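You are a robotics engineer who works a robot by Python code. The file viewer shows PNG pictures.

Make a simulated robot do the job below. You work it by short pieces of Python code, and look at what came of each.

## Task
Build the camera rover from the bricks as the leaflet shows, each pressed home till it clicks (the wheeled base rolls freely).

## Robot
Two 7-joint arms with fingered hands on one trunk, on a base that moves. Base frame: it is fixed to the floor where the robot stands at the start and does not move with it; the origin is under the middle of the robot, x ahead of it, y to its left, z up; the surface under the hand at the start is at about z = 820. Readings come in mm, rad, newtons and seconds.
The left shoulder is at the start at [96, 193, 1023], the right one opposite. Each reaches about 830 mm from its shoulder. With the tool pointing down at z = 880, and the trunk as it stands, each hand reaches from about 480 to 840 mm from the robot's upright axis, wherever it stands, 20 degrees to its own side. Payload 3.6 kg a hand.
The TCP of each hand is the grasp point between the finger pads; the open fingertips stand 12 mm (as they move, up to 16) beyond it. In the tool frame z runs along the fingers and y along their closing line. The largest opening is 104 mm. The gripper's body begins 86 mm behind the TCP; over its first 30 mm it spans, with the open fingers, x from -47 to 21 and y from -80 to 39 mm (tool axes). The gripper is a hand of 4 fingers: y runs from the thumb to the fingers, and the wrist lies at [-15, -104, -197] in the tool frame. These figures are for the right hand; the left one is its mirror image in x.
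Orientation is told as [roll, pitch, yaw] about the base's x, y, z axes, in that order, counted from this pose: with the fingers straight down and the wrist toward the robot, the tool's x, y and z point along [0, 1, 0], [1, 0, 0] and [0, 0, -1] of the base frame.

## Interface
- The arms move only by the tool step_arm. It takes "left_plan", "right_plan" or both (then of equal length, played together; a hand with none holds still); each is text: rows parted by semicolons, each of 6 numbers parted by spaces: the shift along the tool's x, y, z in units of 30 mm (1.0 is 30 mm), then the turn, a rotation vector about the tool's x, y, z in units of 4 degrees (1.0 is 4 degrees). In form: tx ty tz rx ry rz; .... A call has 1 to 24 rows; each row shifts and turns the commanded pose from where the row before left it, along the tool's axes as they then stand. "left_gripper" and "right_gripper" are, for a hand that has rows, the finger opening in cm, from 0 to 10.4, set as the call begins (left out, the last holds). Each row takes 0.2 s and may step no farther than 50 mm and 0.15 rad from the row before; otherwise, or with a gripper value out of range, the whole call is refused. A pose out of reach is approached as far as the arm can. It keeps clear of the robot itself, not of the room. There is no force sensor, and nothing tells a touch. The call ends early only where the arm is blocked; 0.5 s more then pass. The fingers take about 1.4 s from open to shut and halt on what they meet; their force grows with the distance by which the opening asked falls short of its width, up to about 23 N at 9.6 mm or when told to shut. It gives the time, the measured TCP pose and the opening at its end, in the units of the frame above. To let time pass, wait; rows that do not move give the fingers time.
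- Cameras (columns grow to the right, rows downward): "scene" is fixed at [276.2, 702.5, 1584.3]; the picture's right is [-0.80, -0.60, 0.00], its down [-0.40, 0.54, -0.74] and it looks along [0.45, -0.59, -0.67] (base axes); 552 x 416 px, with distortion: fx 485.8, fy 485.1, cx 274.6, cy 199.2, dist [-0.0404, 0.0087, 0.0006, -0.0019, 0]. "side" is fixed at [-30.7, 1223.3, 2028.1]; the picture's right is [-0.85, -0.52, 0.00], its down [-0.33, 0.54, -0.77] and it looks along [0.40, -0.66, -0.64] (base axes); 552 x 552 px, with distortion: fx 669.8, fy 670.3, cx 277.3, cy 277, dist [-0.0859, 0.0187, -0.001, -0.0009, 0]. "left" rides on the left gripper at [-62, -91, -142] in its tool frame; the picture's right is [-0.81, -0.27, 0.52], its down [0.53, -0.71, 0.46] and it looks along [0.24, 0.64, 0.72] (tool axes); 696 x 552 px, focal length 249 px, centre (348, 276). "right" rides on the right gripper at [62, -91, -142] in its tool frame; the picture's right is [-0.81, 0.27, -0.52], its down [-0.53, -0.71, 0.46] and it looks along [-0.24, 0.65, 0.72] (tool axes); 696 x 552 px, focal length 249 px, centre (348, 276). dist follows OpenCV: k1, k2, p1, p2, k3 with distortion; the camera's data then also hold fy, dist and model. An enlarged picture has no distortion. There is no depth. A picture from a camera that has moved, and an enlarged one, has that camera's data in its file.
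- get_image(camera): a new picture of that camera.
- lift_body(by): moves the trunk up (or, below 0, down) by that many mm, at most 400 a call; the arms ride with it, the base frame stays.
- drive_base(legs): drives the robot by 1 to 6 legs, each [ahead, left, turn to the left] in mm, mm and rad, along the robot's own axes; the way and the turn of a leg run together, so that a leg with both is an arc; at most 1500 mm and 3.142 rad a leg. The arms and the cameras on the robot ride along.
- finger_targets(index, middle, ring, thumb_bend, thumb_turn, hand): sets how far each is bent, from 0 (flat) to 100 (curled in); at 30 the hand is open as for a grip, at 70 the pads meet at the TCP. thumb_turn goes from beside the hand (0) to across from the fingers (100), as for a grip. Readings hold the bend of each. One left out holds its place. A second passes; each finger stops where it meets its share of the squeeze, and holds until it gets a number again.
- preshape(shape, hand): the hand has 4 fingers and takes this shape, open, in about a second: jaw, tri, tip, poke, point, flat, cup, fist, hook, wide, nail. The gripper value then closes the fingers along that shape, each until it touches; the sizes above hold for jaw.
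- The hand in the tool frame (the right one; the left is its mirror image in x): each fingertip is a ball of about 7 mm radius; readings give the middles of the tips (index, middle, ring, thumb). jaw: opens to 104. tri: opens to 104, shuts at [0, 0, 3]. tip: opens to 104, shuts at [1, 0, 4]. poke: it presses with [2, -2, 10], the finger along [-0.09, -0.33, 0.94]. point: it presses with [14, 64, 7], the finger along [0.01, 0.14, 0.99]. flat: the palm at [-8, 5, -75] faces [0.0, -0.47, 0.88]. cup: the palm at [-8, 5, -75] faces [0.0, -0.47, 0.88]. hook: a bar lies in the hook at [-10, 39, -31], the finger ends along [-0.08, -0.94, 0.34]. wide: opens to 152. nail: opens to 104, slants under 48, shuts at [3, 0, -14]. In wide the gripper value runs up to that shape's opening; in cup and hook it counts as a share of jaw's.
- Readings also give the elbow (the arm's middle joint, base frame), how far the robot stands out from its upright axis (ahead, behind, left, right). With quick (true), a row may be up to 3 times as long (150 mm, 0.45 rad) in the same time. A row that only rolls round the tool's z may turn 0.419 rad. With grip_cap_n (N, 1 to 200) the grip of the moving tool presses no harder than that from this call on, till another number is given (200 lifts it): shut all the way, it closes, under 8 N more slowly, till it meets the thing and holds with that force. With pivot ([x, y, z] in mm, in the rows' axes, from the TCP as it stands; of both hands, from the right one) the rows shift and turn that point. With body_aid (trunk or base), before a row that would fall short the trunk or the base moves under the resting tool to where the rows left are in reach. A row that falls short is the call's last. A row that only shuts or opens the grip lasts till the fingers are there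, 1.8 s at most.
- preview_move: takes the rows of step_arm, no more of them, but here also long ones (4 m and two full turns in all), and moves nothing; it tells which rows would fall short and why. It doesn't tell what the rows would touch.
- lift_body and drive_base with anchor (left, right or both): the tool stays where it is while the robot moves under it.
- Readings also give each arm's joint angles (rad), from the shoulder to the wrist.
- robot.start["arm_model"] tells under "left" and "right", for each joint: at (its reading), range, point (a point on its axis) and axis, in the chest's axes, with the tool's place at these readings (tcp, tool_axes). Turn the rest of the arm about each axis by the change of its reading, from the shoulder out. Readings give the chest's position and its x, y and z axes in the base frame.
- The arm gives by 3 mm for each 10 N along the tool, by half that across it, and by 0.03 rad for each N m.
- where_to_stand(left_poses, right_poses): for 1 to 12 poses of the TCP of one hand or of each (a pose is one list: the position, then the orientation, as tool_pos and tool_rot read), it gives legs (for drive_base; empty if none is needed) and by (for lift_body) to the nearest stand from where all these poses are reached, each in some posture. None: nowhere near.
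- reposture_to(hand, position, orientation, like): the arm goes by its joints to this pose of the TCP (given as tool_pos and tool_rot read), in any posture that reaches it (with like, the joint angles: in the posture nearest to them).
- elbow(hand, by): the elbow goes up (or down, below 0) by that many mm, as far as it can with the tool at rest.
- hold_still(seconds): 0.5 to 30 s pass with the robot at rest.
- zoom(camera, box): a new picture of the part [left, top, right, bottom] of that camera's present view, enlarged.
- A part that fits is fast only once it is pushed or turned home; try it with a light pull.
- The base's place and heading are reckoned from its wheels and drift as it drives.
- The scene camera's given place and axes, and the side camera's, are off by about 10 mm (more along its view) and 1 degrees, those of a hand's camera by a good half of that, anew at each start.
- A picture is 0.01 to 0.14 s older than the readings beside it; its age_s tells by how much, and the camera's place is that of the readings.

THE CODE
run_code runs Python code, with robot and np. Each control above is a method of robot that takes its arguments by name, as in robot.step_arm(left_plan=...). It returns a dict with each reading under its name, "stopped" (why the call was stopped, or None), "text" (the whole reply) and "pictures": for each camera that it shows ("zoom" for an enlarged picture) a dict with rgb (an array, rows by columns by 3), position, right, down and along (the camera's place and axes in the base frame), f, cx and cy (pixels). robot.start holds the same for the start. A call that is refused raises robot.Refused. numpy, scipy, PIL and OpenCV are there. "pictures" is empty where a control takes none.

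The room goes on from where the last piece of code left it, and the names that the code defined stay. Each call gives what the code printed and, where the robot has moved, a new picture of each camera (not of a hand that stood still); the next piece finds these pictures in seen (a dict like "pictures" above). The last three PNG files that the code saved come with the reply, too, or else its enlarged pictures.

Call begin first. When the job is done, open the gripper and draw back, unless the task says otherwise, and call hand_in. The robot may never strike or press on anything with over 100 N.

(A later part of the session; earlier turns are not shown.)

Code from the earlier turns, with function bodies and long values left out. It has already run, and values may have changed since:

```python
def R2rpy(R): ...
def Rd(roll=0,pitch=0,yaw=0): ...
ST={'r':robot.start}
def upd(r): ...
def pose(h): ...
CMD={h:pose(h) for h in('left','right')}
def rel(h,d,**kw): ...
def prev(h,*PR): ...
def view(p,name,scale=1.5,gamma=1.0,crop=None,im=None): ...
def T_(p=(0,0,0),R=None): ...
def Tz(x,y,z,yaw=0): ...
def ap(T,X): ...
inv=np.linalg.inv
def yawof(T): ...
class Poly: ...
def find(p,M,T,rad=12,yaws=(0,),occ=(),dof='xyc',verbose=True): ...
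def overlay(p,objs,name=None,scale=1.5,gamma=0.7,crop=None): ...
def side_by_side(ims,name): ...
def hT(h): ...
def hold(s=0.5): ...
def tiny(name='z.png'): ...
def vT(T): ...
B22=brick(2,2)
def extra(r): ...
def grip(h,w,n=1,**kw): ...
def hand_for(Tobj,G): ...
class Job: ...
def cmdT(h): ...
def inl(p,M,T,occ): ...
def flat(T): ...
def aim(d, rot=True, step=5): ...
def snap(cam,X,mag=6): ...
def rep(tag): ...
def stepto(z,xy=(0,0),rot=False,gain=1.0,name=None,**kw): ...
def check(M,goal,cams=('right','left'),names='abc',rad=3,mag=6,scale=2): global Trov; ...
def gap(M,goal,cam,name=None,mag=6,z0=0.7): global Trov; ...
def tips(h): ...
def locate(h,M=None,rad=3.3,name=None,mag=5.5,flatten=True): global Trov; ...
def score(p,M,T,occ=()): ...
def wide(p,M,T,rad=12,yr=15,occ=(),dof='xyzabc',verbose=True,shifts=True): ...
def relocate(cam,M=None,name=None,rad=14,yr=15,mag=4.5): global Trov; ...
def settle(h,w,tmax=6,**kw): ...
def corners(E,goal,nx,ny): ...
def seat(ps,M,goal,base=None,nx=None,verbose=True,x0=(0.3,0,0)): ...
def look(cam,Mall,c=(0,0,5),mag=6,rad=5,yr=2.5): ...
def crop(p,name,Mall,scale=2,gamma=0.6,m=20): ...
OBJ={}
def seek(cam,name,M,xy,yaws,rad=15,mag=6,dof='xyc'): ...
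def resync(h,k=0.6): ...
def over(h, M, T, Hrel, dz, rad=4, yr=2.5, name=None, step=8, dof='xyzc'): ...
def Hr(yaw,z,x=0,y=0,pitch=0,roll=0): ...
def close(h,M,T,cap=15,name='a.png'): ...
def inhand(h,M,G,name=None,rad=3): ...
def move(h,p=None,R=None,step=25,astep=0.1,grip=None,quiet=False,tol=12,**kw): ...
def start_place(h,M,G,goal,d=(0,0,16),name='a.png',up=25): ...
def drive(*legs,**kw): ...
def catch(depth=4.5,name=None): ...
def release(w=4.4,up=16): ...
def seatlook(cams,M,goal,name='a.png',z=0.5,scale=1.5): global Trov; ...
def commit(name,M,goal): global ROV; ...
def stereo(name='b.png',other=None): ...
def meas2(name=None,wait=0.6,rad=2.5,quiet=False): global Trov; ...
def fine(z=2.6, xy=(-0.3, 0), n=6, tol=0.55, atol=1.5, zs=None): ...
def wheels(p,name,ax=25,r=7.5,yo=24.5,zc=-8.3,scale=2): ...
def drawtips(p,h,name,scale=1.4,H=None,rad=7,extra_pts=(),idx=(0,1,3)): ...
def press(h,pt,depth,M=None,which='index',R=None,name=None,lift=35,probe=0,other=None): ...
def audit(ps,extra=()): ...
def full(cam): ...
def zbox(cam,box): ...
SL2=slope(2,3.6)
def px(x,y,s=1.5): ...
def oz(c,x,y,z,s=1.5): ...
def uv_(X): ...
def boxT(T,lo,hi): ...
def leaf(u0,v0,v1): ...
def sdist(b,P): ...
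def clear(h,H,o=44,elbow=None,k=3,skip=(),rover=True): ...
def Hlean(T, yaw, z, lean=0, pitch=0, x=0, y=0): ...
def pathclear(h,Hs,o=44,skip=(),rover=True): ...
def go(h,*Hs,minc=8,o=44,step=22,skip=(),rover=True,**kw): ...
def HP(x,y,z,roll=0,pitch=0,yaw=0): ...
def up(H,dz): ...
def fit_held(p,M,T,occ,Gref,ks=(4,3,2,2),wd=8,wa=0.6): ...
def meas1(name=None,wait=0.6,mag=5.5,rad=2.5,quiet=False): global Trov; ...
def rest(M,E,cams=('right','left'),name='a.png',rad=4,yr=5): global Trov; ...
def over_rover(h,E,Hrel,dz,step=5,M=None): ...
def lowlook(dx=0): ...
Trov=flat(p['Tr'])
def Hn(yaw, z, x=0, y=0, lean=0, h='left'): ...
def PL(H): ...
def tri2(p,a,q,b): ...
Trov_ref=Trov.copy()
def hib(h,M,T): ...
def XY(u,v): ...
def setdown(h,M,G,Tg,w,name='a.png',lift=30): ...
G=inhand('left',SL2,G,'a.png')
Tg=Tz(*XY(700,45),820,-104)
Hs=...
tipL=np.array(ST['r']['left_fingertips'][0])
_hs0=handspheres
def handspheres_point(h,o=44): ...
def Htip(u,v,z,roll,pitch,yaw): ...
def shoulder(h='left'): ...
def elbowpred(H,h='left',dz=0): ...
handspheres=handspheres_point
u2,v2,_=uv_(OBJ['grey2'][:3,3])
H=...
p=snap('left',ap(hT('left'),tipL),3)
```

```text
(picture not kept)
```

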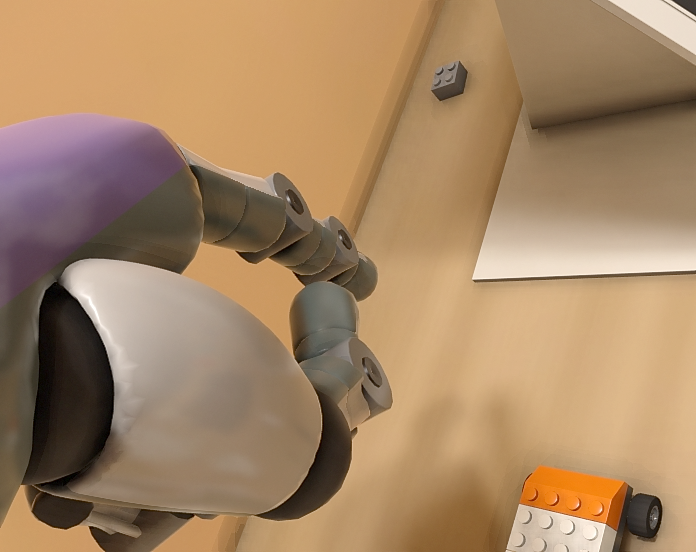

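```python
tiny()
Hs=[Htip(850,50,910,8,8,-85),Htip(915,10,885,9,8,-93),Htip(u2,-60,868,9,-2,-95)]
for H in Hs:
    E,d=elbowpred(H); print('d %.0f'%d,clear('left',H,30,E,3))
prev('left',*[(H[:3,3],H[:3,:3]) for H in Hs+[Htip(u2,v2,838,8,-10,-95)]])
for H in Hs: go('left',H,o=30,step=15); print(uv_(ST['r']['left_elbow']).round())
```

```text
d 494 [(58.4, 'rleaf', 'wrist'), (65.2, 'gleaf', 'kn'), (66.5, 'rover', 'itip')]
d 568 [(13.3, 'rleaf', 'wrist'), (38.8, 'wall', 'wrist'), (66.6, 'gfoot', 'itip')]
d 578 [(25.0, 'wall', 'wrist'), (29.2, 'rleaf', 'arm0.2'), (53.6, 'gstrut', 'i3')]
every row is in reach
left fingertips at the last pose, as now bent (base frame): [[887.0, -302.0, 838.0], [910.0, -224.0, 885.0], [924.0, -222.0, 892.0], [888.0, -264.0, 858.0]]
left at [852.2 -44.  920.9] path min (58.4, 'rleaf', 'wrist') now [(60.2, 'rleaf', 'wrist'), (63.2, 'gleaf', 'kn')] q [ 2.3  0.8 -1.4  1.4  1.8 -1.3 -0.7]
[ 579.  334. 1060.]
left at [917.  -93.8 897.2] path min (13.3, 'rleaf', 'wrist') now [(12.5, 'rleaf', 'wrist'), (39.9, 'wall', 'wrist')] q [ 2.3  0.4 -1.4  0.9  1.8 -1.4 -1. ]
[ 630.  246. 1053.]
left at [ 921.1 -168.2  868.3] path min (13.9, 'rleaf', 'wrist') now [(23.8, 'wall', 'wrist'), (30.9, 'rleaf', 'arm0.2')] q [ 2.2  0.3 -1.3  0.8  1.9 -1.3 -1.1]
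[ 638.  207. 1026.]
at 815 s; pictures: scene, left, side, z.png
```

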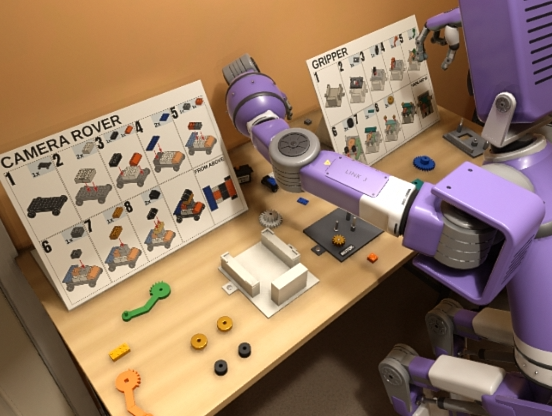

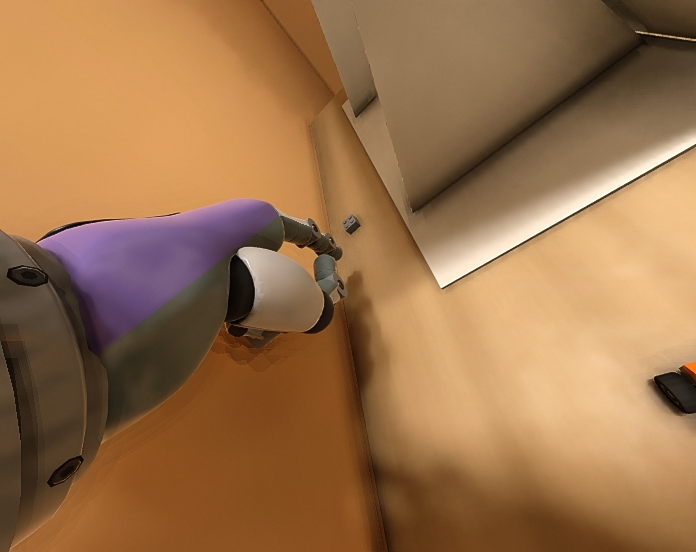

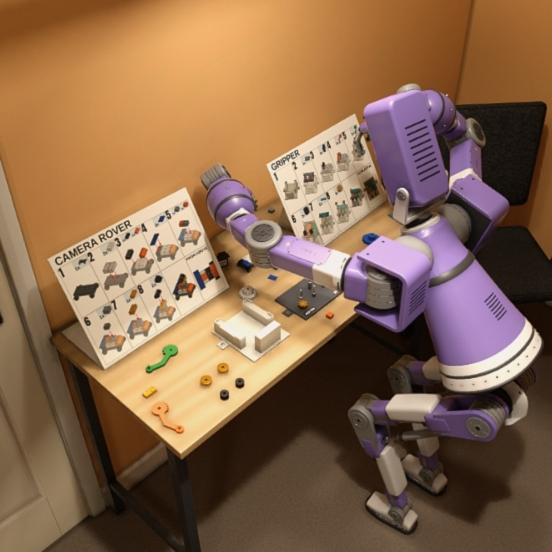

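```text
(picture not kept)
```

```python
tiny()
go('left',Htip(u2,v2+20,858,8,-9,-95),o=30,step=12); hold(0.5)
im=seek('left','grey2',B22,OBJ['grey2'][:2,3],np.arange(-10,3,2.5),rad=6); u2,v2,_=uv_(OBJ['grey2'][:3,3]); print(u2,v2)
go('left',Htip(u2,v2,848,8,-9,-95),o=30,step=8); hold(0.5)
p=snap('left',OBJ['grey2'][:3,3]+[0,0,8],6); T=find(p,B22,OBJ['grey2'],3,dof='xyc',verbose=False); overlay(p,[(B22,T)],'a.png',1.2,0.6)
print('tip in brick',ap(inv(T)@p['hand'],np.array(ST['r']['left_fingertips'][0])).round(1),score(p,B22,T))
q=snap('scene',OBJ['grey2'][:3,3]+[0,0,8],6); view(q,'b.png',1.2,0.7)
```

```text
left at [ 912.3 -221.2  849.7] path min (23.6, 'wall', 'wrist') now [(22.5, 'wall', 'wrist'), (36.6, 'gstrut', 'kn')] q [ 2.1  0.2 -1.3  0.7  1.9 -1.2 -1.1]
grey2 xyz 888.10 -301.46 820.00 rpy 0.00 0.00 -3.85 score 0.85
928.1674304703672 -134.5731603052307
left at [ 908.1 -239.8  840.3] path min (23.0, 'wall', 'wrist') now [(23.1, 'wall', 'wrist'), (34.6, 'gstrut', 'kn')] q [ 2.1  0.2 -1.3  0.7  1.9 -1.1 -1.1]
tip in brick [-0.6  0.3 28.7] 0.9258764735583601
at 818 s; pictures: scene, left, side, z.png, a.png, b.png
```

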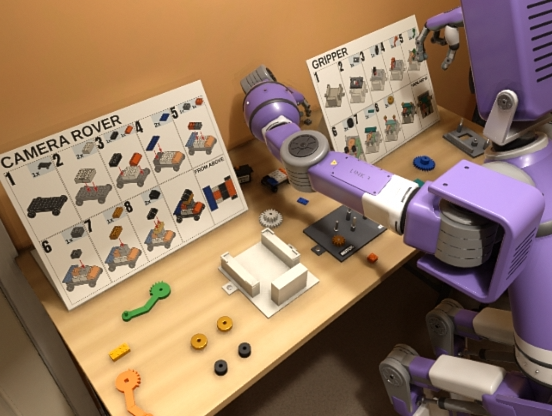

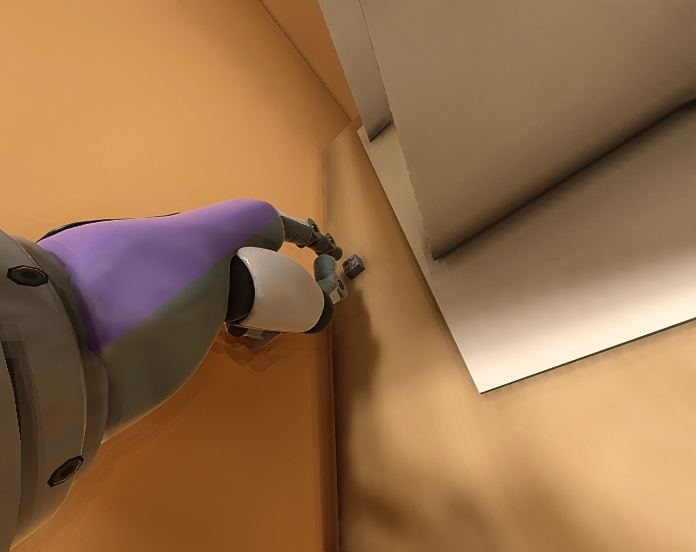

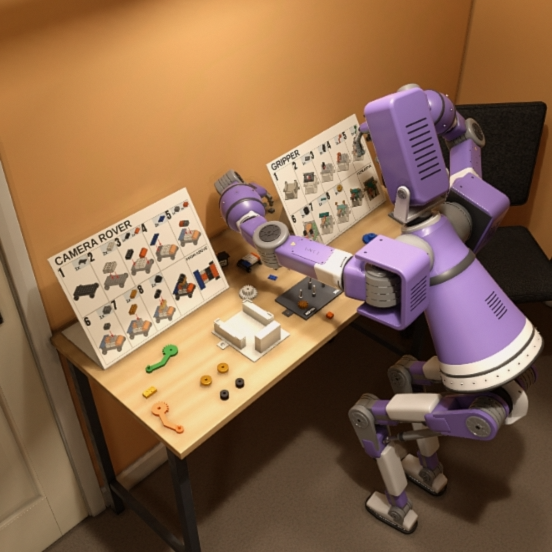

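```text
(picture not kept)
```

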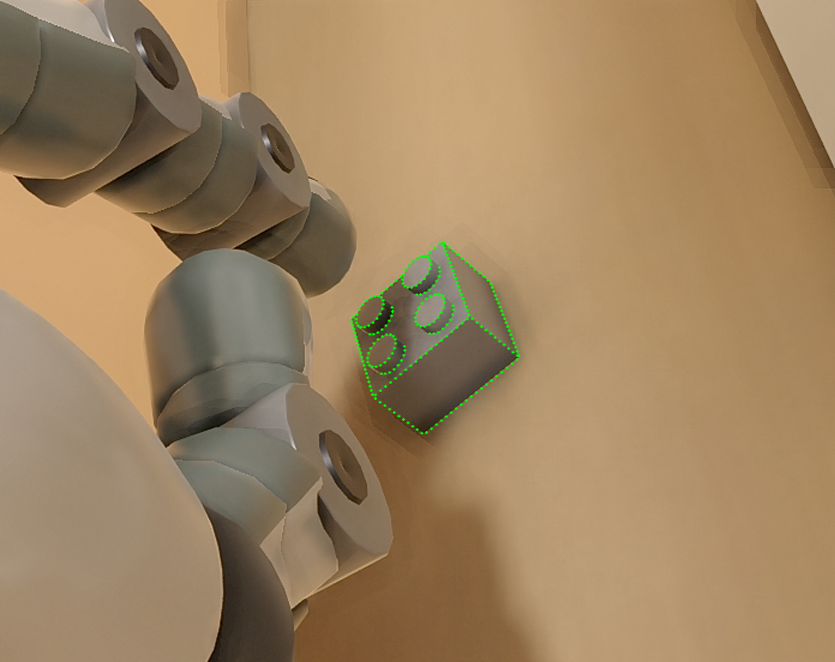

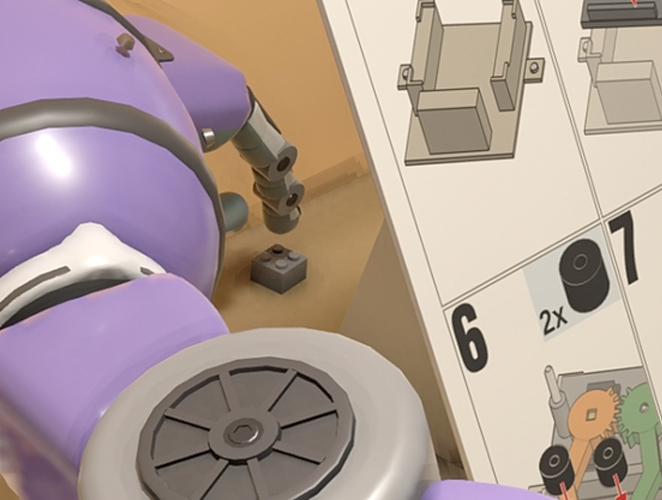

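```python
tiny()
def tib(name=None):
    hold(0.5); tp=ap(hT('left'),tipL); T0=Tz(tp[0],tp[1],820,yawof(OBJ['grey2']))
    p=snap('left',T0[:3,3]+[0,0,8],6); T=find(p,B22,T0,5,(-10,-5,0,5,10),dof='xyc',verbose=False); OBJ['grey2']=T
    if name: overlay(p,[(B22,T)],name,1.2,0.6)
    print('brick uv',uv_(T[:3,3]).round(1),round(yawof(T),1),'tip in brick',ap(inv(T)@p['hand'],np.array(ST['r']['left_fingertips'][0])).round(1),'sc %.2f'%score(p,B22,T),'lag',(pose('left')[0]-CMD['left'][0]).round(1),ST['r']['left_fingertips'][0])
rel('left',[0.4,-1,-8],step=4,quiet=True); tib()
rel('left',[0,0,-2],quiet=True); tib()
rel('left',[0,0,-2],quiet=True); tib('a.png')
```

```text
brick uv [ 929.7 -136.   820. ] -3.9 tip in brick [-0.7 -0.6 20.4] sc 0.79 lag [-0.6 -0.4 -1.2] [-14.4, 63.0, 0.5]
brick uv [ 928.2 -135.2  820. ] -3.4 tip in brick [-0.6 -1.3 18.1] sc 0.66 lag [-1.4 -0.1 -0.5] [-14.4, 63.0, 0.5]
brick uv [ 928.5 -135.   820. ] -4.1 tip in brick [-0.5 -0.8 16.5] sc 0.55 lag [ 0.6  0.2 -0.1] [-14.4, 63.0, 0.5]
at 822 s; pictures: scene, left, side, z.png, a.png
```

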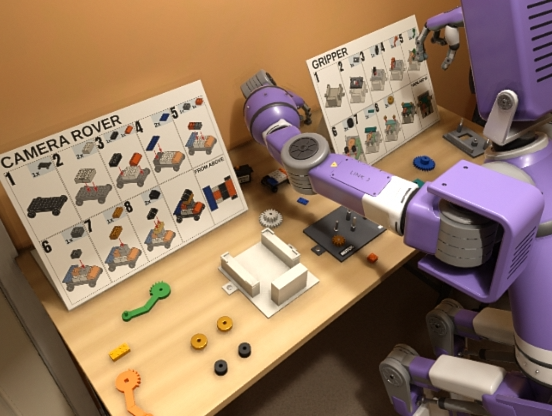

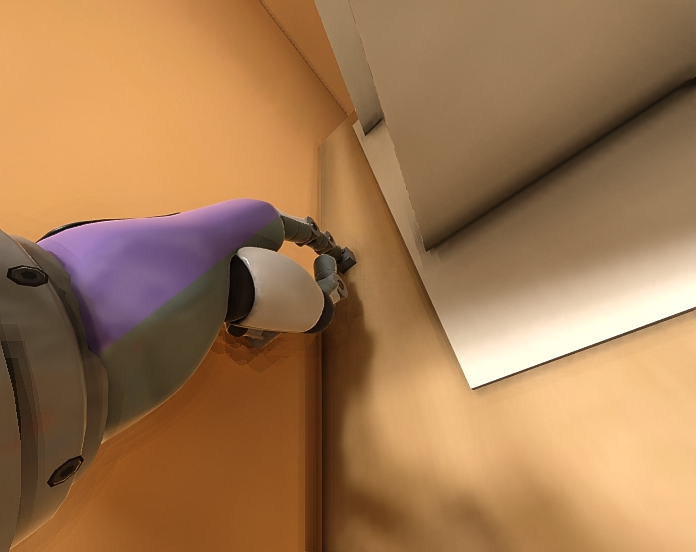

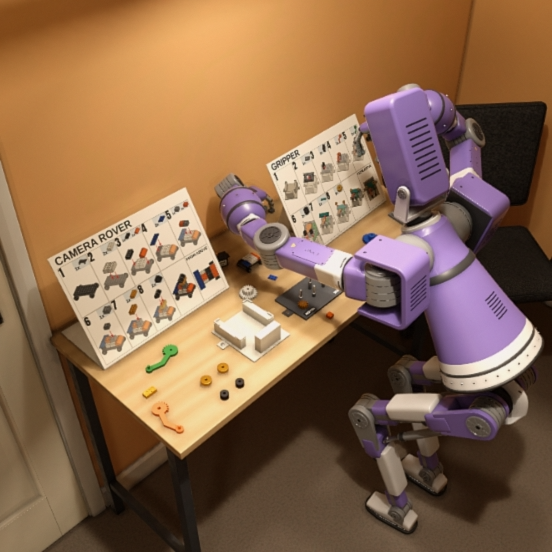

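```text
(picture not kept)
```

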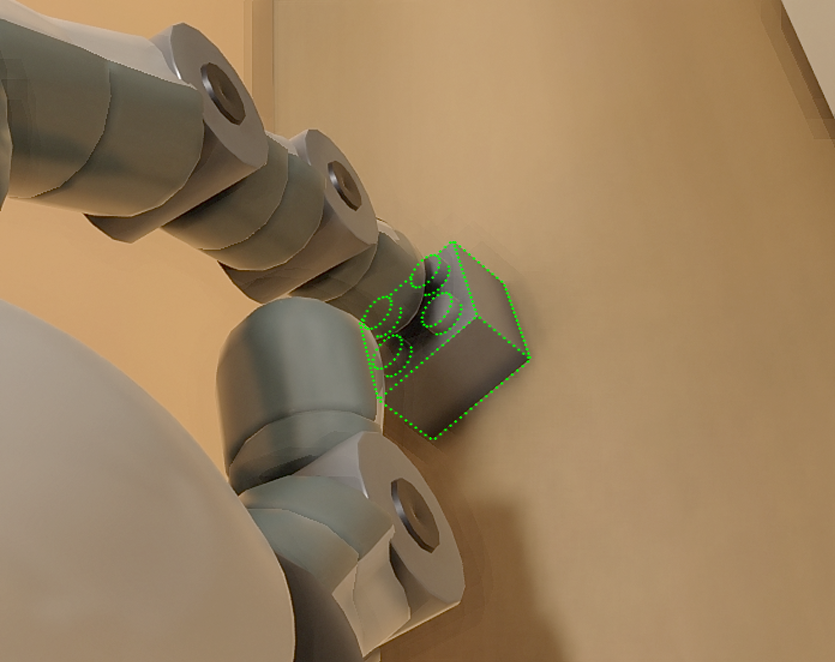

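```python
tiny()
rel('left',[0,0,-1.5],quiet=True); tib()
rel('left',[*XY(0,15),0],step=4,quiet=True); tib('a.png')
q=snap('scene',OBJ['grey2'][:3,3]+[0,0,8],6); view(q,'b.png',1.2,0.7)
```

```text
brick uv [ 928.6 -137.3  820. ] -4.9 tip in brick [-1.1  0.3 18.1] sc 0.55 lag [-1.3  0.3  0.5] [-14.0, 63.6, -1.1]
brick uv [ 930.1 -123.7  820. ] -5.8 tip in brick [-0.9  0.5 17.5] sc 0.52 lag [-0.6  0.5 -0.5] [-14.1, 65.9, -1.6]
at 825 s; pictures: scene, left, side, z.png, a.png, b.png
```

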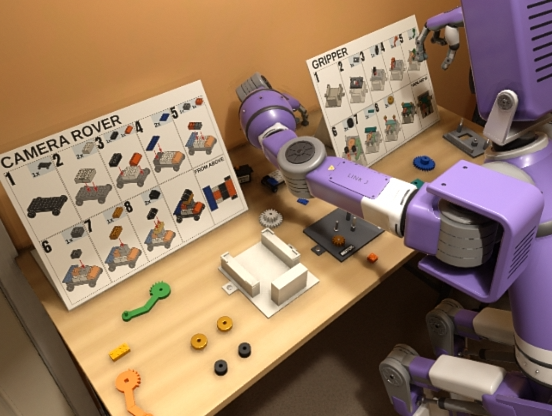

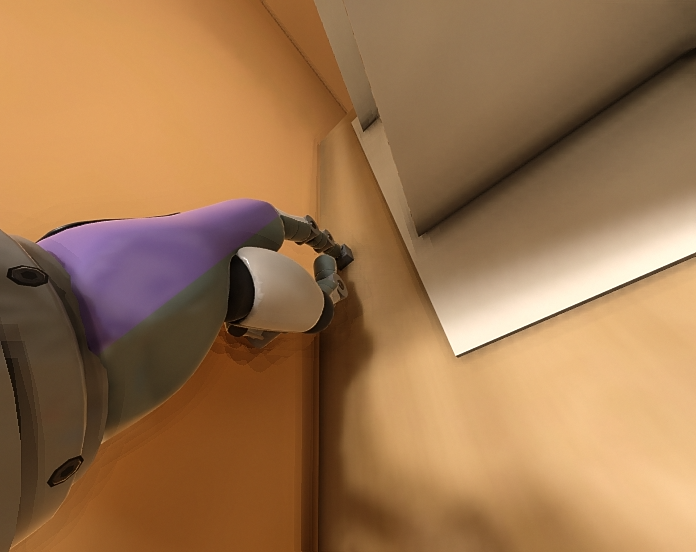

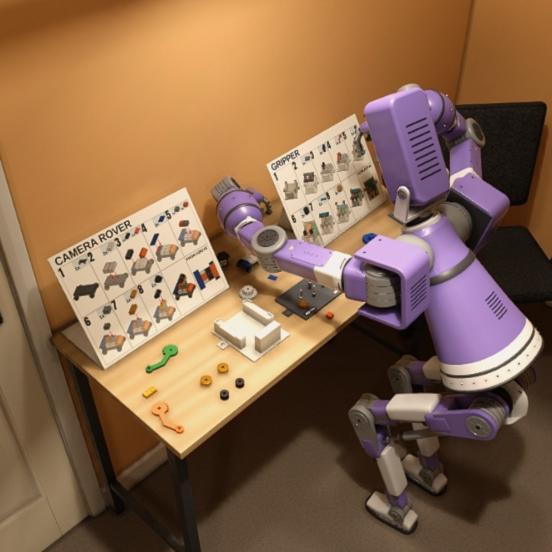

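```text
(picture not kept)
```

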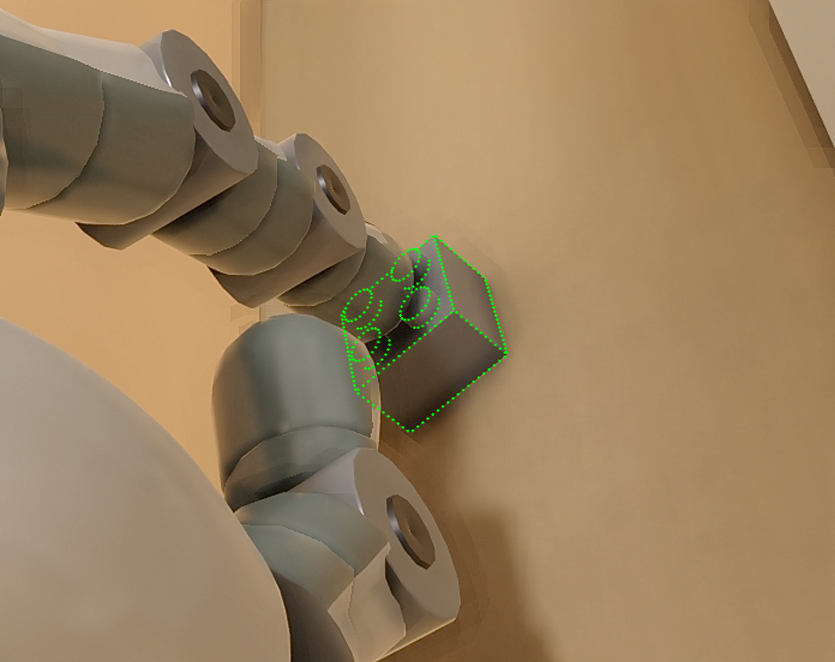

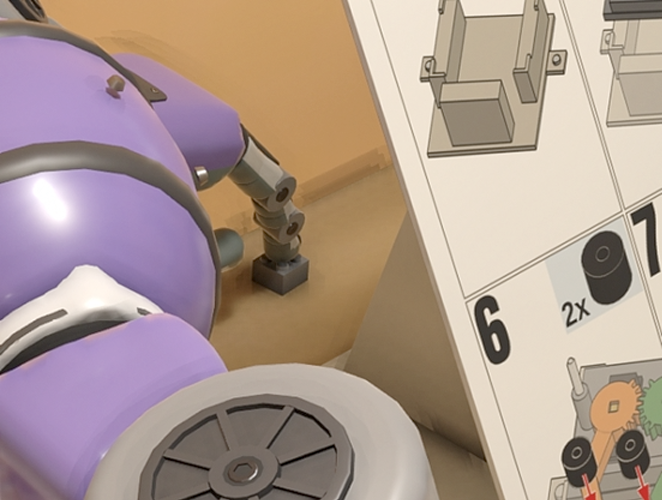

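```python
tiny()
def tipcmd(): return ap(cmdT('left'),tipL)
t0=uv_(tipcmd()); rpy0=np.degrees(R2rpy(CMD['left'][1])); print(t0,rpy0)
def dragto(u,v,pitch,yaw=None,roll=None):
    H=Htip(u,v,t0[2],rpy0[0] if roll is None else roll,pitch,rpy0[2] if yaw is None else yaw)
    E,d=elbowpred(H); c=clear('left',H,30,E,2); assert c[0][0]>10,c
    move('left',H[:3,3],H[:3,:3],step=4,astep=0.02,quiet=True); tib('a.png'); print('   ',clear('left',hT('left'),30,ST['r']['left_elbow'],2))
    e=ap(inv(OBJ['grey2'])@hT('left'),np.array(ST['r']['left_fingertips'][0])); assert np.hypot(*e[:2])<4.5,e
dragto(924,-100,-8); dragto(920,-80,-4); dragto(917,-60,0); dragto(914,-40,5)
```

```text
[ 928.93049273 -120.19834773  834.30001905] [  8.03934581  -8.96906047 -94.96956278]
brick uv [ 926.2 -103.7  820. ] -5.3 tip in brick [-1.1  0.8 18.4] sc 0.52 lag [0.1 0.7 0.6] [-14.1, 65.9, -1.6]
    [(23.7, 'table', 't2'), (27.8, 'wall', 'wrist')]
brick uv [920.2 -81.7 820. ] -3.5 tip in brick [ 1.1 -0.5 15.9] sc 0.40 lag [-1.8 -0.9  0.5] [-12.4, 64.9, -0.2]
    [(26.8, 'table', 'i2'), (32.3, 'wall', 'wrist')]
brick uv [918.4 -65.  820. ] -0.5 tip in brick [ 0.8 -0.2 17.5] sc 0.50 lag [-1.2  0.2 -0. ] [-12.2, 66.3, -1.0]
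    [(26.8, 'rleaf', 'arm0.2'), (27.0, 'table', 'i2')]
brick uv [913.1 -44.1 820. ] 0.4 tip in brick [-0.9  0.8 16.9] sc 0.45 lag [-1.7  0.8  0.6] [-14.5, 65.5, -0.8]
    [(27.4, 'table', 'i2'), (28.5, 'rleaf', 'arm0.2')]
at 834 s; pictures: scene, left, side, z.png, a.png
```

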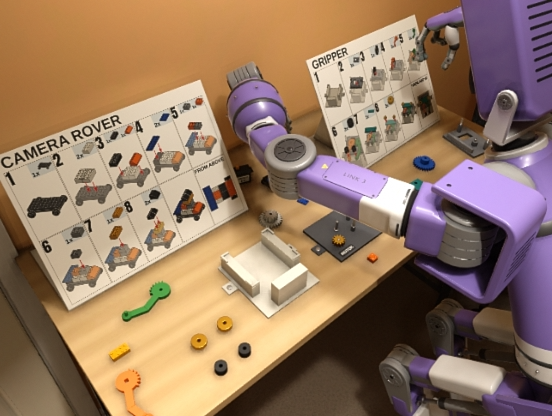

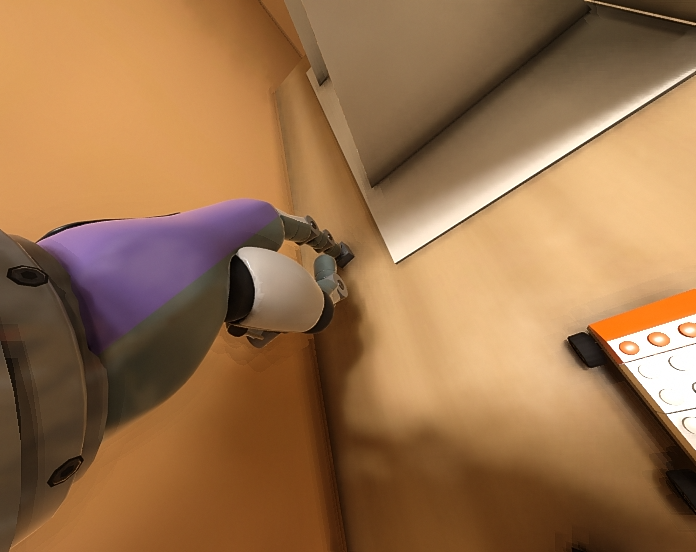

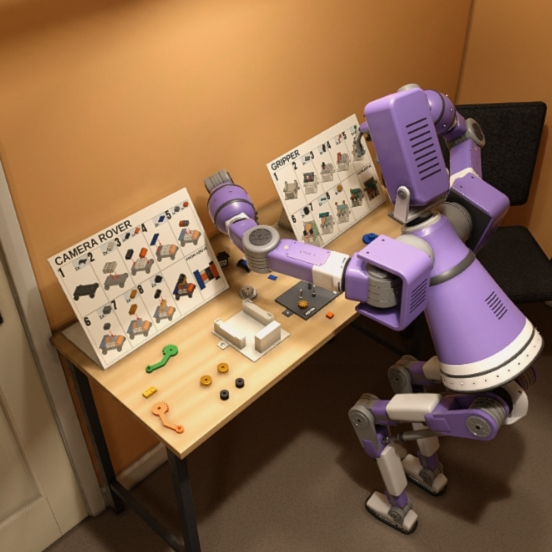

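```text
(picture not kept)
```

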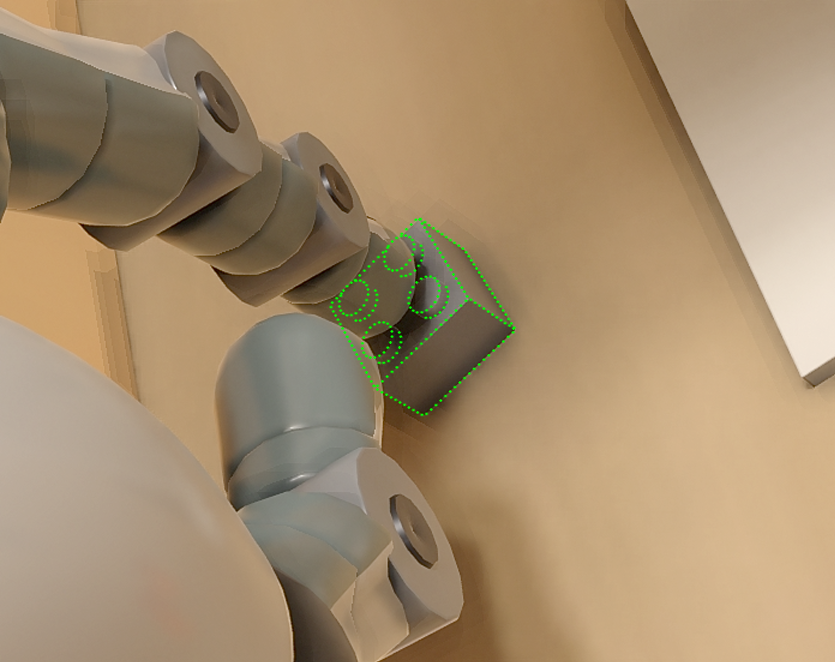

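```python
tiny()
dragto(911,-20,10); dragto(908,2,14); dragto(900,22,16,-90); dragto(888,32,15,-87)
rel('left',[0,0,35],step=6,quiet=True); hold(0.5)
im=seek('left','grey2',B22,OBJ['grey2'][:2,3],yawof(OBJ['grey2'])+np.arange(-10,11,2.5),rad=6); side_by_side([im],'b.png')
```

```text
brick uv [911.6 -25.7 820. ] 2.1 tip in brick [-0.5  2.5 18.6] sc 0.50 lag [-0.5 -0.9  1. ] [-14.2, 65.3, -2.2]
    [(27.9, 'gfoot', 'itip'), (28.0, 'table', 'i2')]
brick uv [905.5  -1.5 820. ] 11.9 tip in brick [ 0.7 -1.6 17.4] sc 0.14 lag [-1.1  0.2  0.4] [-13.7, 65.4, -1.3]
    [(25.6, 'gfoot', 'itip'), (27.2, 'table', 'i2')]
brick uv [900.8  19.  820. ] 21.0 tip in brick [-0.4 -2.4 17.6] sc 0.14 lag [ 0.5 -1.2  0.5] [-12.8, 66.9, -2.4]
    [(27.5, 'table', 'i2'), (28.0, 'rleaf', 'wrist')]
brick uv [889.5  27.  820. ] 19.4 tip in brick [ 0.6 -2.2 15.1] sc 0.16 lag [-0.9 -1.3 -0.7] [-12.2, 68.1, -0.9]
    [(24.0, 'rleaf', 'wrist'), (24.3, 'servo', 't2')]
grey2 xyz 880.27 -141.55 820.00 rpy 0.00 0.00 3.97 score 0.84
at 844 s; pictures: scene, left, side, z.png, a.png, b.png
```

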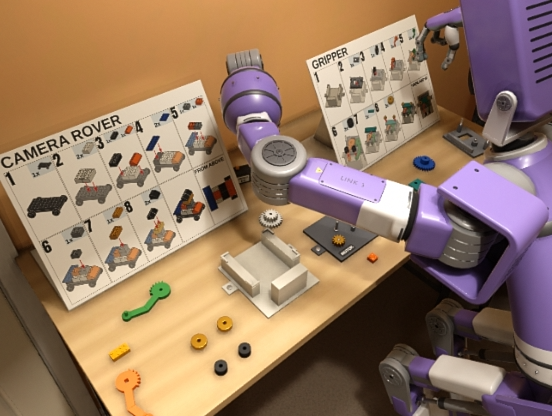

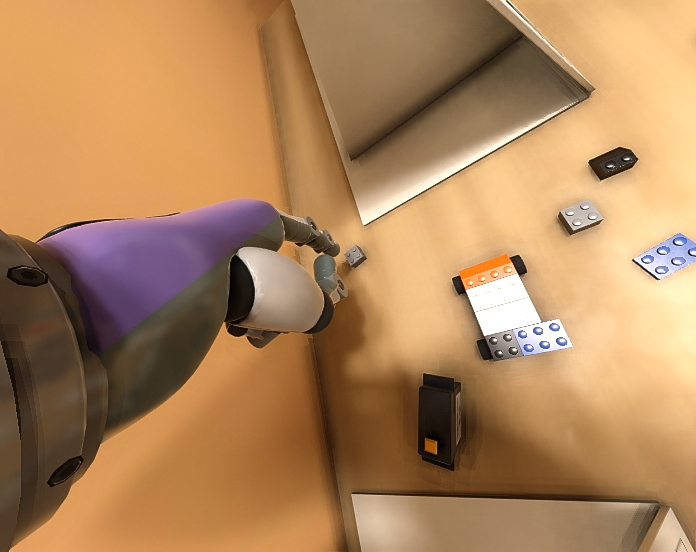

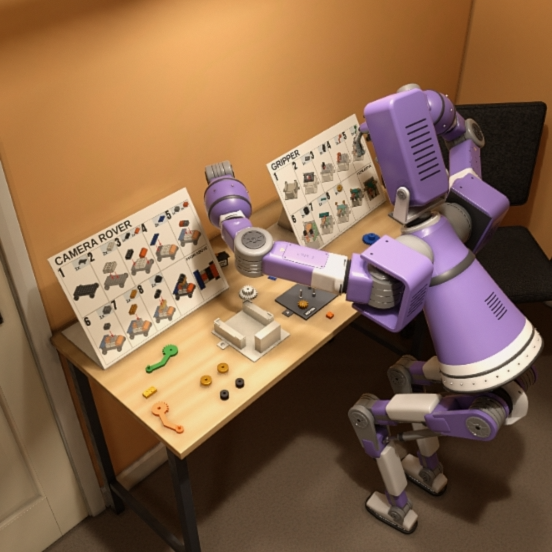

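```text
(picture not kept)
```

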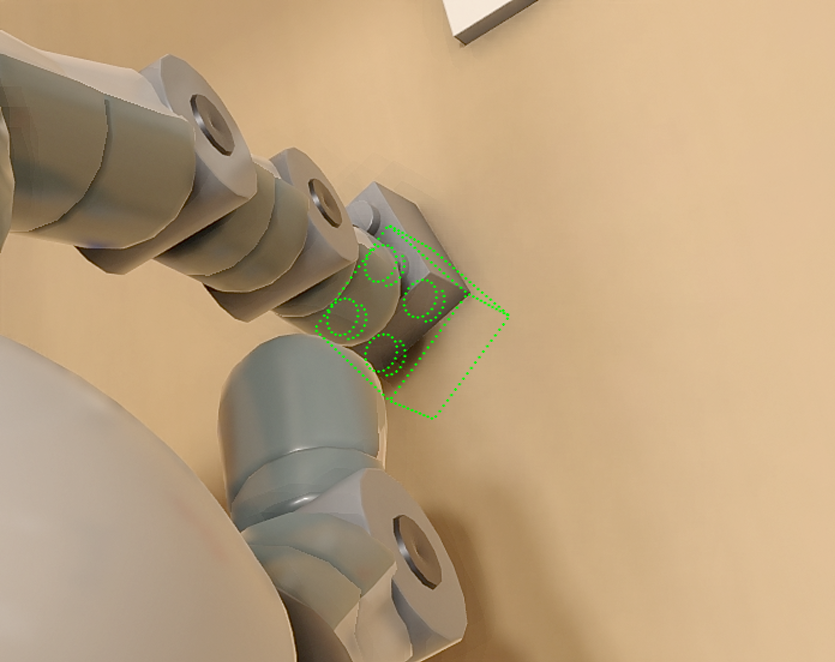

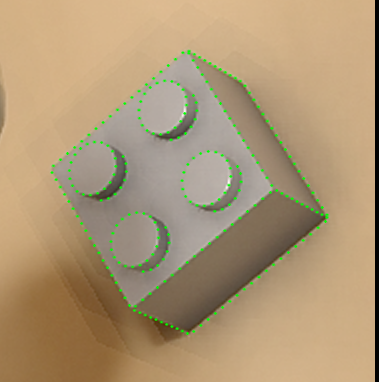

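```python
tiny()
go('left',HP(*XY(880,45),905,6,0,-86),o=30)
handspheres=_hs0
upd(robot.preshape(shape='tip',hand='left')); hold(1.0); settle('left',3.0,grip_cap_n=200)
T=OBJ['grey2']; Hrel=Hlean(np.eye(4),-90,12.5,4); Hp=T@Hrel
print(clear('left',Hp,30,elbowpred(Hp)[0],4))
go('left',up(Hp,30),o=30,step=12)
T=over('left',B22,T,Hrel,10,rad=6,yr=5,dof='xyc')
T=over('left',B22,T,Hrel,0.5,rad=3,step=4,dof='xyc')
T,p=hib('left',B22,T); overlay(p,[(B22,T)],'a.png',1.2,0.6)
```

```text
left at [ 872.5 -114.1  905.5] path min (34.9, 'rleaf', 'wrist') now [(39.7, 'rleaf', 'wrist'), (56.4, 'gleaf', 'p1')] q [ 2.2  0.6 -1.4  1.3  1.8 -1.2 -0.7]
opening 29.4 tips [[-0.6, 22.6, 4.1], [0.2, -23.0, 2.7]]
[(14.1, 'gfoot', 'itip'), (18.4, 'table', 't2'), (26.4, 'rleaf', 'arm0.2'), (55.8, 'rover', 't3')]
left at [ 879.8 -142.6  862.6] path min (33.9, 'gfoot', 'itip') now [(33.9, 'gfoot', 'itip'), (35.5, 'rleaf', 'arm0.2')] q [ 2.2  0.5 -1.4  1.2  1.8 -1.2 -0.7]
brick xyz 880.00 -142.25 820.00 rpy 0.00 0.00 3.84 score 0.81 hand in brick [-0.8 -0.6 42.9]
brick xyz 880.60 -142.86 820.00 rpy 0.00 0.00 3.79 score 0.83 hand in brick [-0.2  0.1 23.3]
hand in brick [-0.45  0.26 13.7 ] brick xyz 880.67 -143.10 819.68 rpy 0.00 0.00 3.81 sc 0.87 cmd [ 880.4 -141.5  831.8] pose [ 879.7 -142.6  832.7]
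at 856 s; pictures: scene, left, side, z.png, a.png
```

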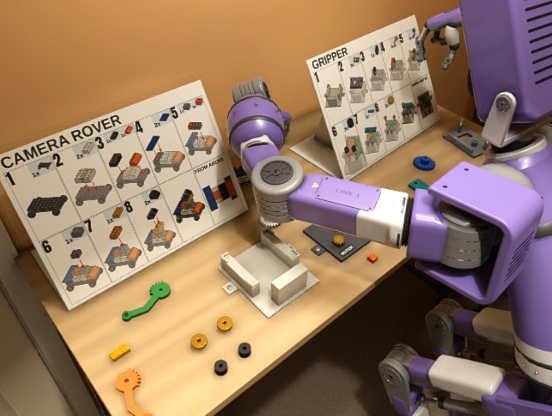

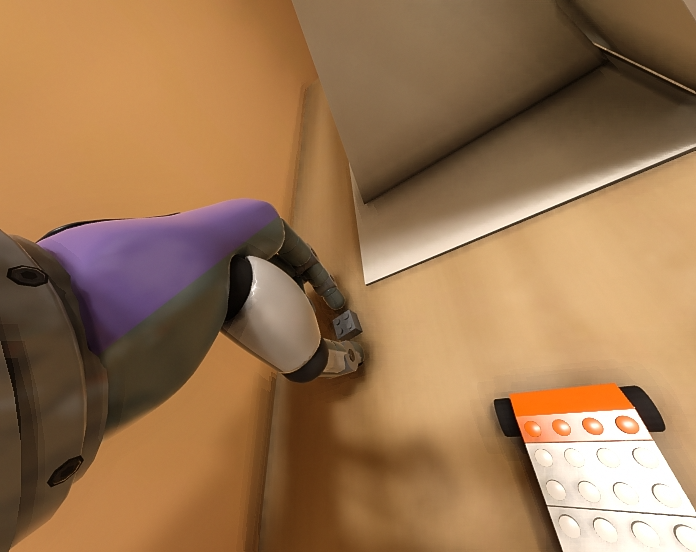

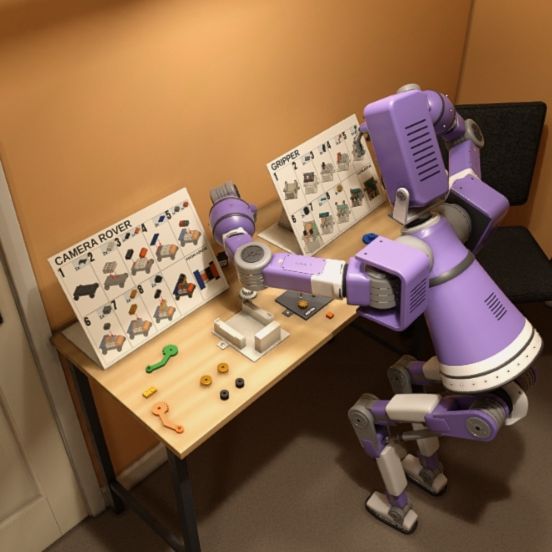

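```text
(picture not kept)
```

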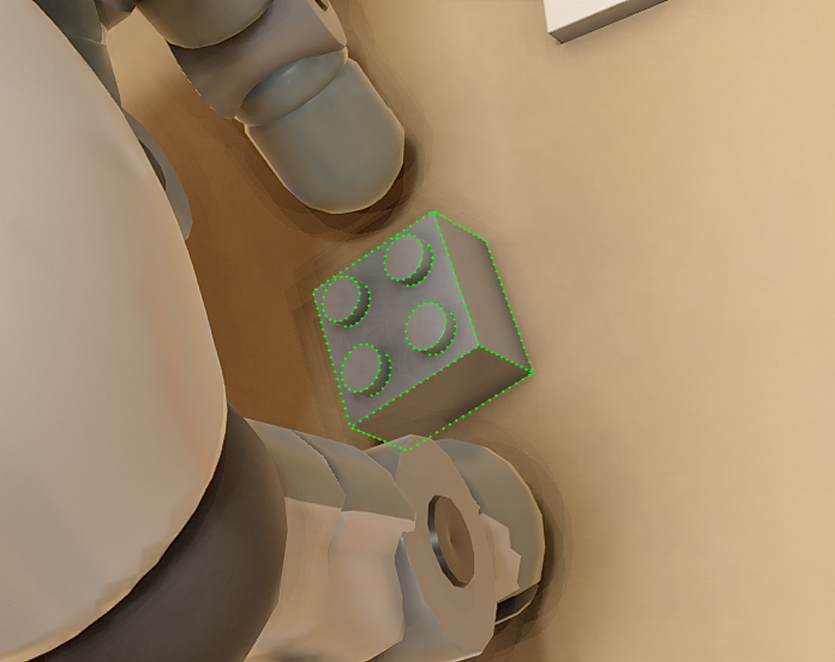

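```python
tiny()
G=close('left',B22,T,cap=10,name='b.png')
rel('left',[0,0,10],step=5,quiet=True); G=inhand('left',B22,G)
assert abs(G[2,3]-12.5)<3
Tg=Tz(*XY(737,122),820,0)
H=Tg@inv(G); print(np.degrees(R2rpy(H[:3,:3])).round(1),clear('left',H,30,None,4))
go('left',up(cmdT('left'),50),HP(*XY(830,70),895,4,0,-86),up(H,60),up(H,25),o=16)
OBJ['grey2']=setdown('left',B22,G,Tg,2.8,lift=40)
```

```text
opening 13.5 tips [[-1.3, 12.0, 2.8], [-0.1, -13.4, 2.7]]
in hand xyz -0.93 0.01 12.53 rpy -178.64 -4.15 1.30 score 0.60
in hand xyz -0.69 0.46 13.05 rpy -179.04 -3.92 1.35 score 0.65 open 13.4
[  3.9  -1.1 -88.7] [(10.1, 'gear', 't2'), (18.0, 'rover', 'm1'), (18.5, 'table', 't2'), (69.9, 'servo', 'm2')]
left at [747.8 -12.1 857.6] path min (22.2, 'gfoot', 'itip') now [(21.9, 'rover', 'itip'), (27.7, 'gear', 'ttip')] q [ 2.1  1.1 -1.3  1.9  1.9 -1.1 -0.7]
in hand xyz -0.55 0.66 13.28 rpy -179.15 -4.03 1.68 score 0.60 open 13.4
piece z 821.7
lag -0.2 z 820.3; lag 0.6 z 819.9; lag 1.4 z 819.5; opening 28.4 tips [[0.2, 21.1, 4.1], [0.1, -22.3, 3.5]]
xyz 745.67 -15.08 820.00 rpy 0.00 0.00 1.37 sc 0.71
at 876 s; pictures: scene, left, side, z.png, b.png, a.png
```

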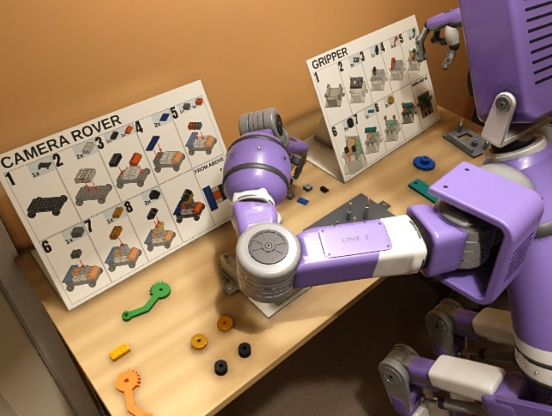

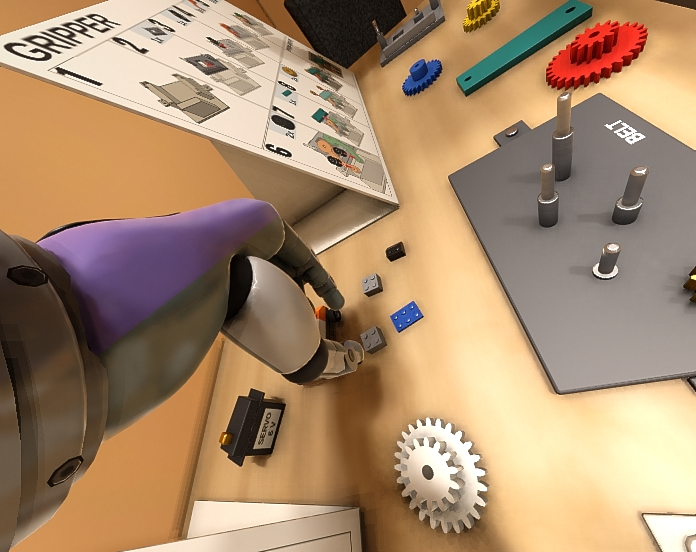

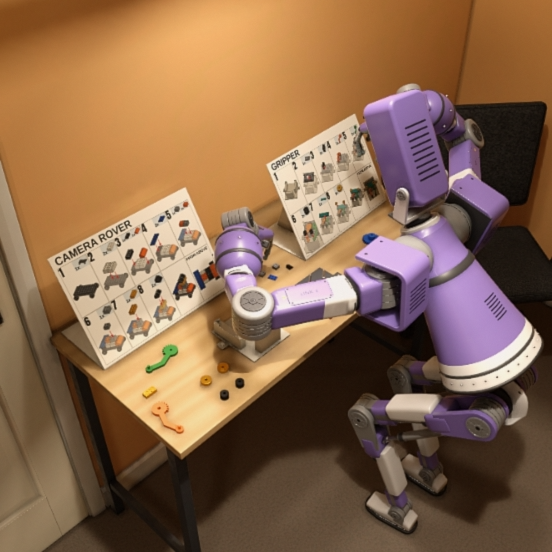

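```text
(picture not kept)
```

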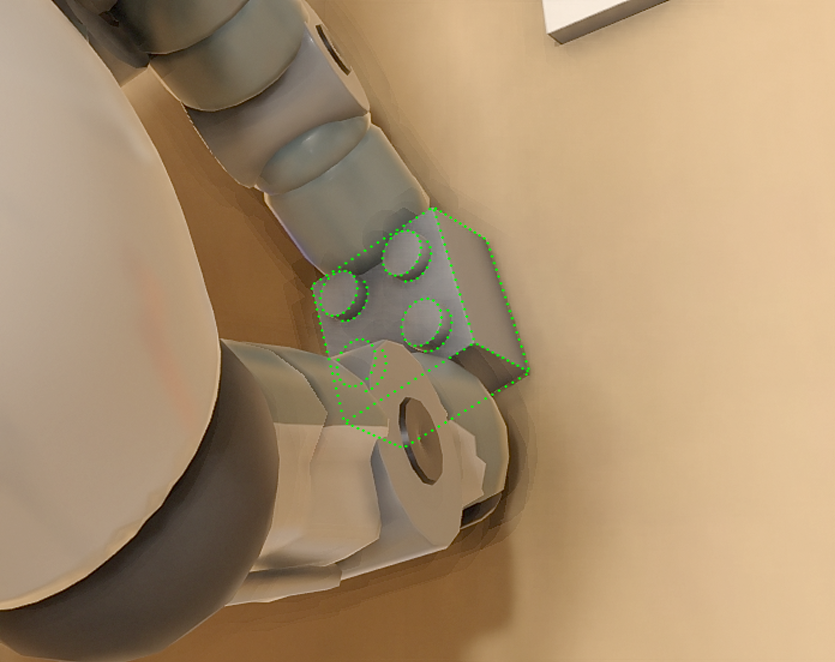

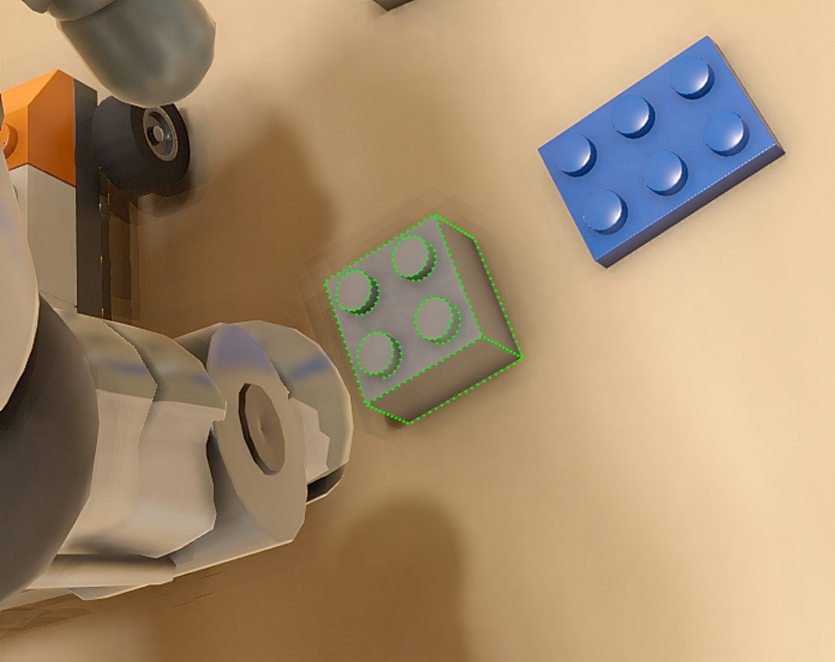

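```python
tiny()
go('left',up(cmdT('left'),70),HP(720,30,1010,0,0,-40),HP(700,50,1060,0,0,-10),o=30)
def drive_to(x,y,th,turn_first=True):
    x0,y0,t0=ST['r']['robot x, y, heading']; d=np.array([x-x0,y-y0]); legs=[]
    if turn_first and abs(th-t0)>0.02: legs.append([0,0,th-t0]); t0=th
    c,s=np.cos(t0),np.sin(t0); legs.append([c*d[0]+s*d[1],-s*d[0]+c*d[1],0])
    if abs(th-t0)>0.02: legs.append([0,0,th-t0])
    drive(*legs)
drive_to(145,20,-0.10,turn_first=False)
print(clear('right',hT('right'),44,ST['r']['right_elbow']),clear('left',hT('left'),44,ST['r']['left_elbow']))
go('right',HP(590,-180,1010,0,-10,10),HP(612,-145,954,0,-20,20))
relocate('right',rad=14,yr=5,name='a.png'); print('drift',(Trov[:3,3]-Trov_ref[:3,3]).round(1),yawof(Trov)-yawof(Trov_ref))
```

```text
left at [ 700.8   49.8 1058.4] path min (29.4, 'rover', 'itip') now [(99.0, 'table', 'itip'), (172.9, 'fixture', 'arm1.0')] q [ 2.7  1.1 -1.3  2.2  1.6 -1.7  1. ]
[] [144.6, 18.4, -0.096]
[(99.0, 'table', 'itip'), (144.7, 'gstrut', 'i3'), (168.3, 'gleaf', 'itip')] [(99.0, 'table', 'itip'), (175.0, 'fixture', 'itip'), (223.6, 'pegs', 'ttip')]
right at [ 613.5 -145.   953.2] path min (87.2, 'gleaf', 'itip') now [(85.6, 'gleaf', 'itip'), (99.0, 'table', 'itip')] q [ 2.1  1.2 -1.1  2.5  1.  -1.2  0.9]
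wide: xyz 802.35 -37.48 835.55 rpy 0.16 0.05 -102.64 score 0.81
drift [ 2.7  0.3 -0.3] -0.08188388500224164
at 887 s; pictures: scene, right, left, side, z.png, a.png
```

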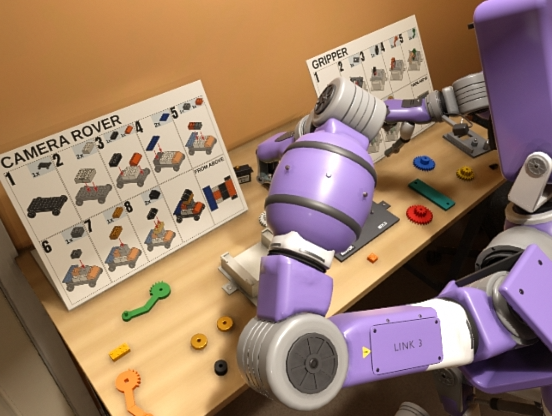

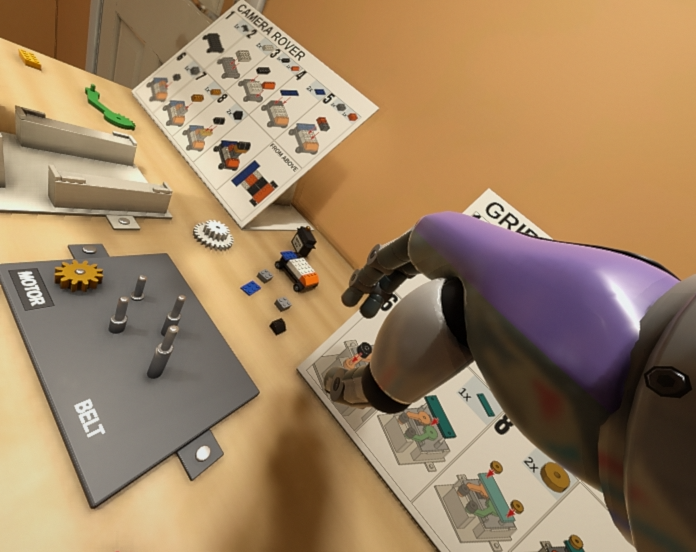

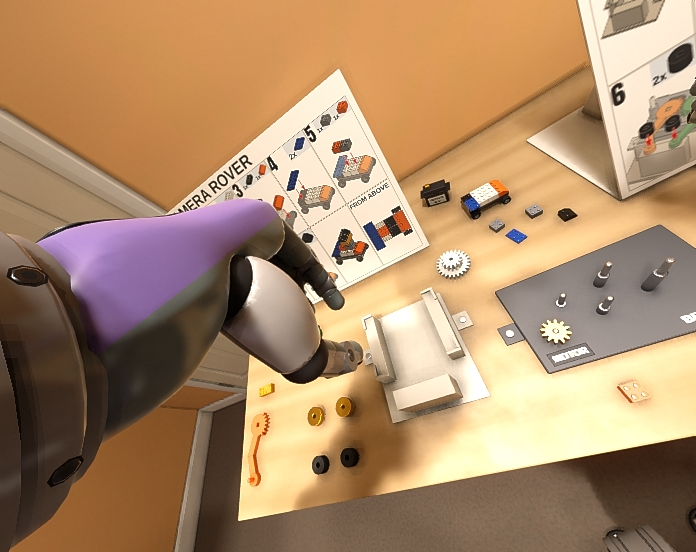

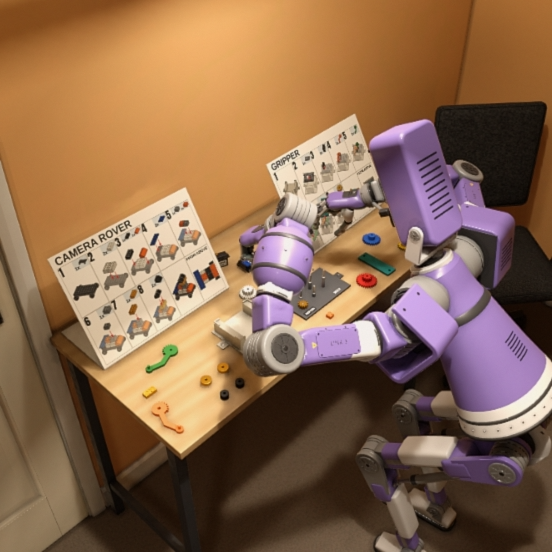

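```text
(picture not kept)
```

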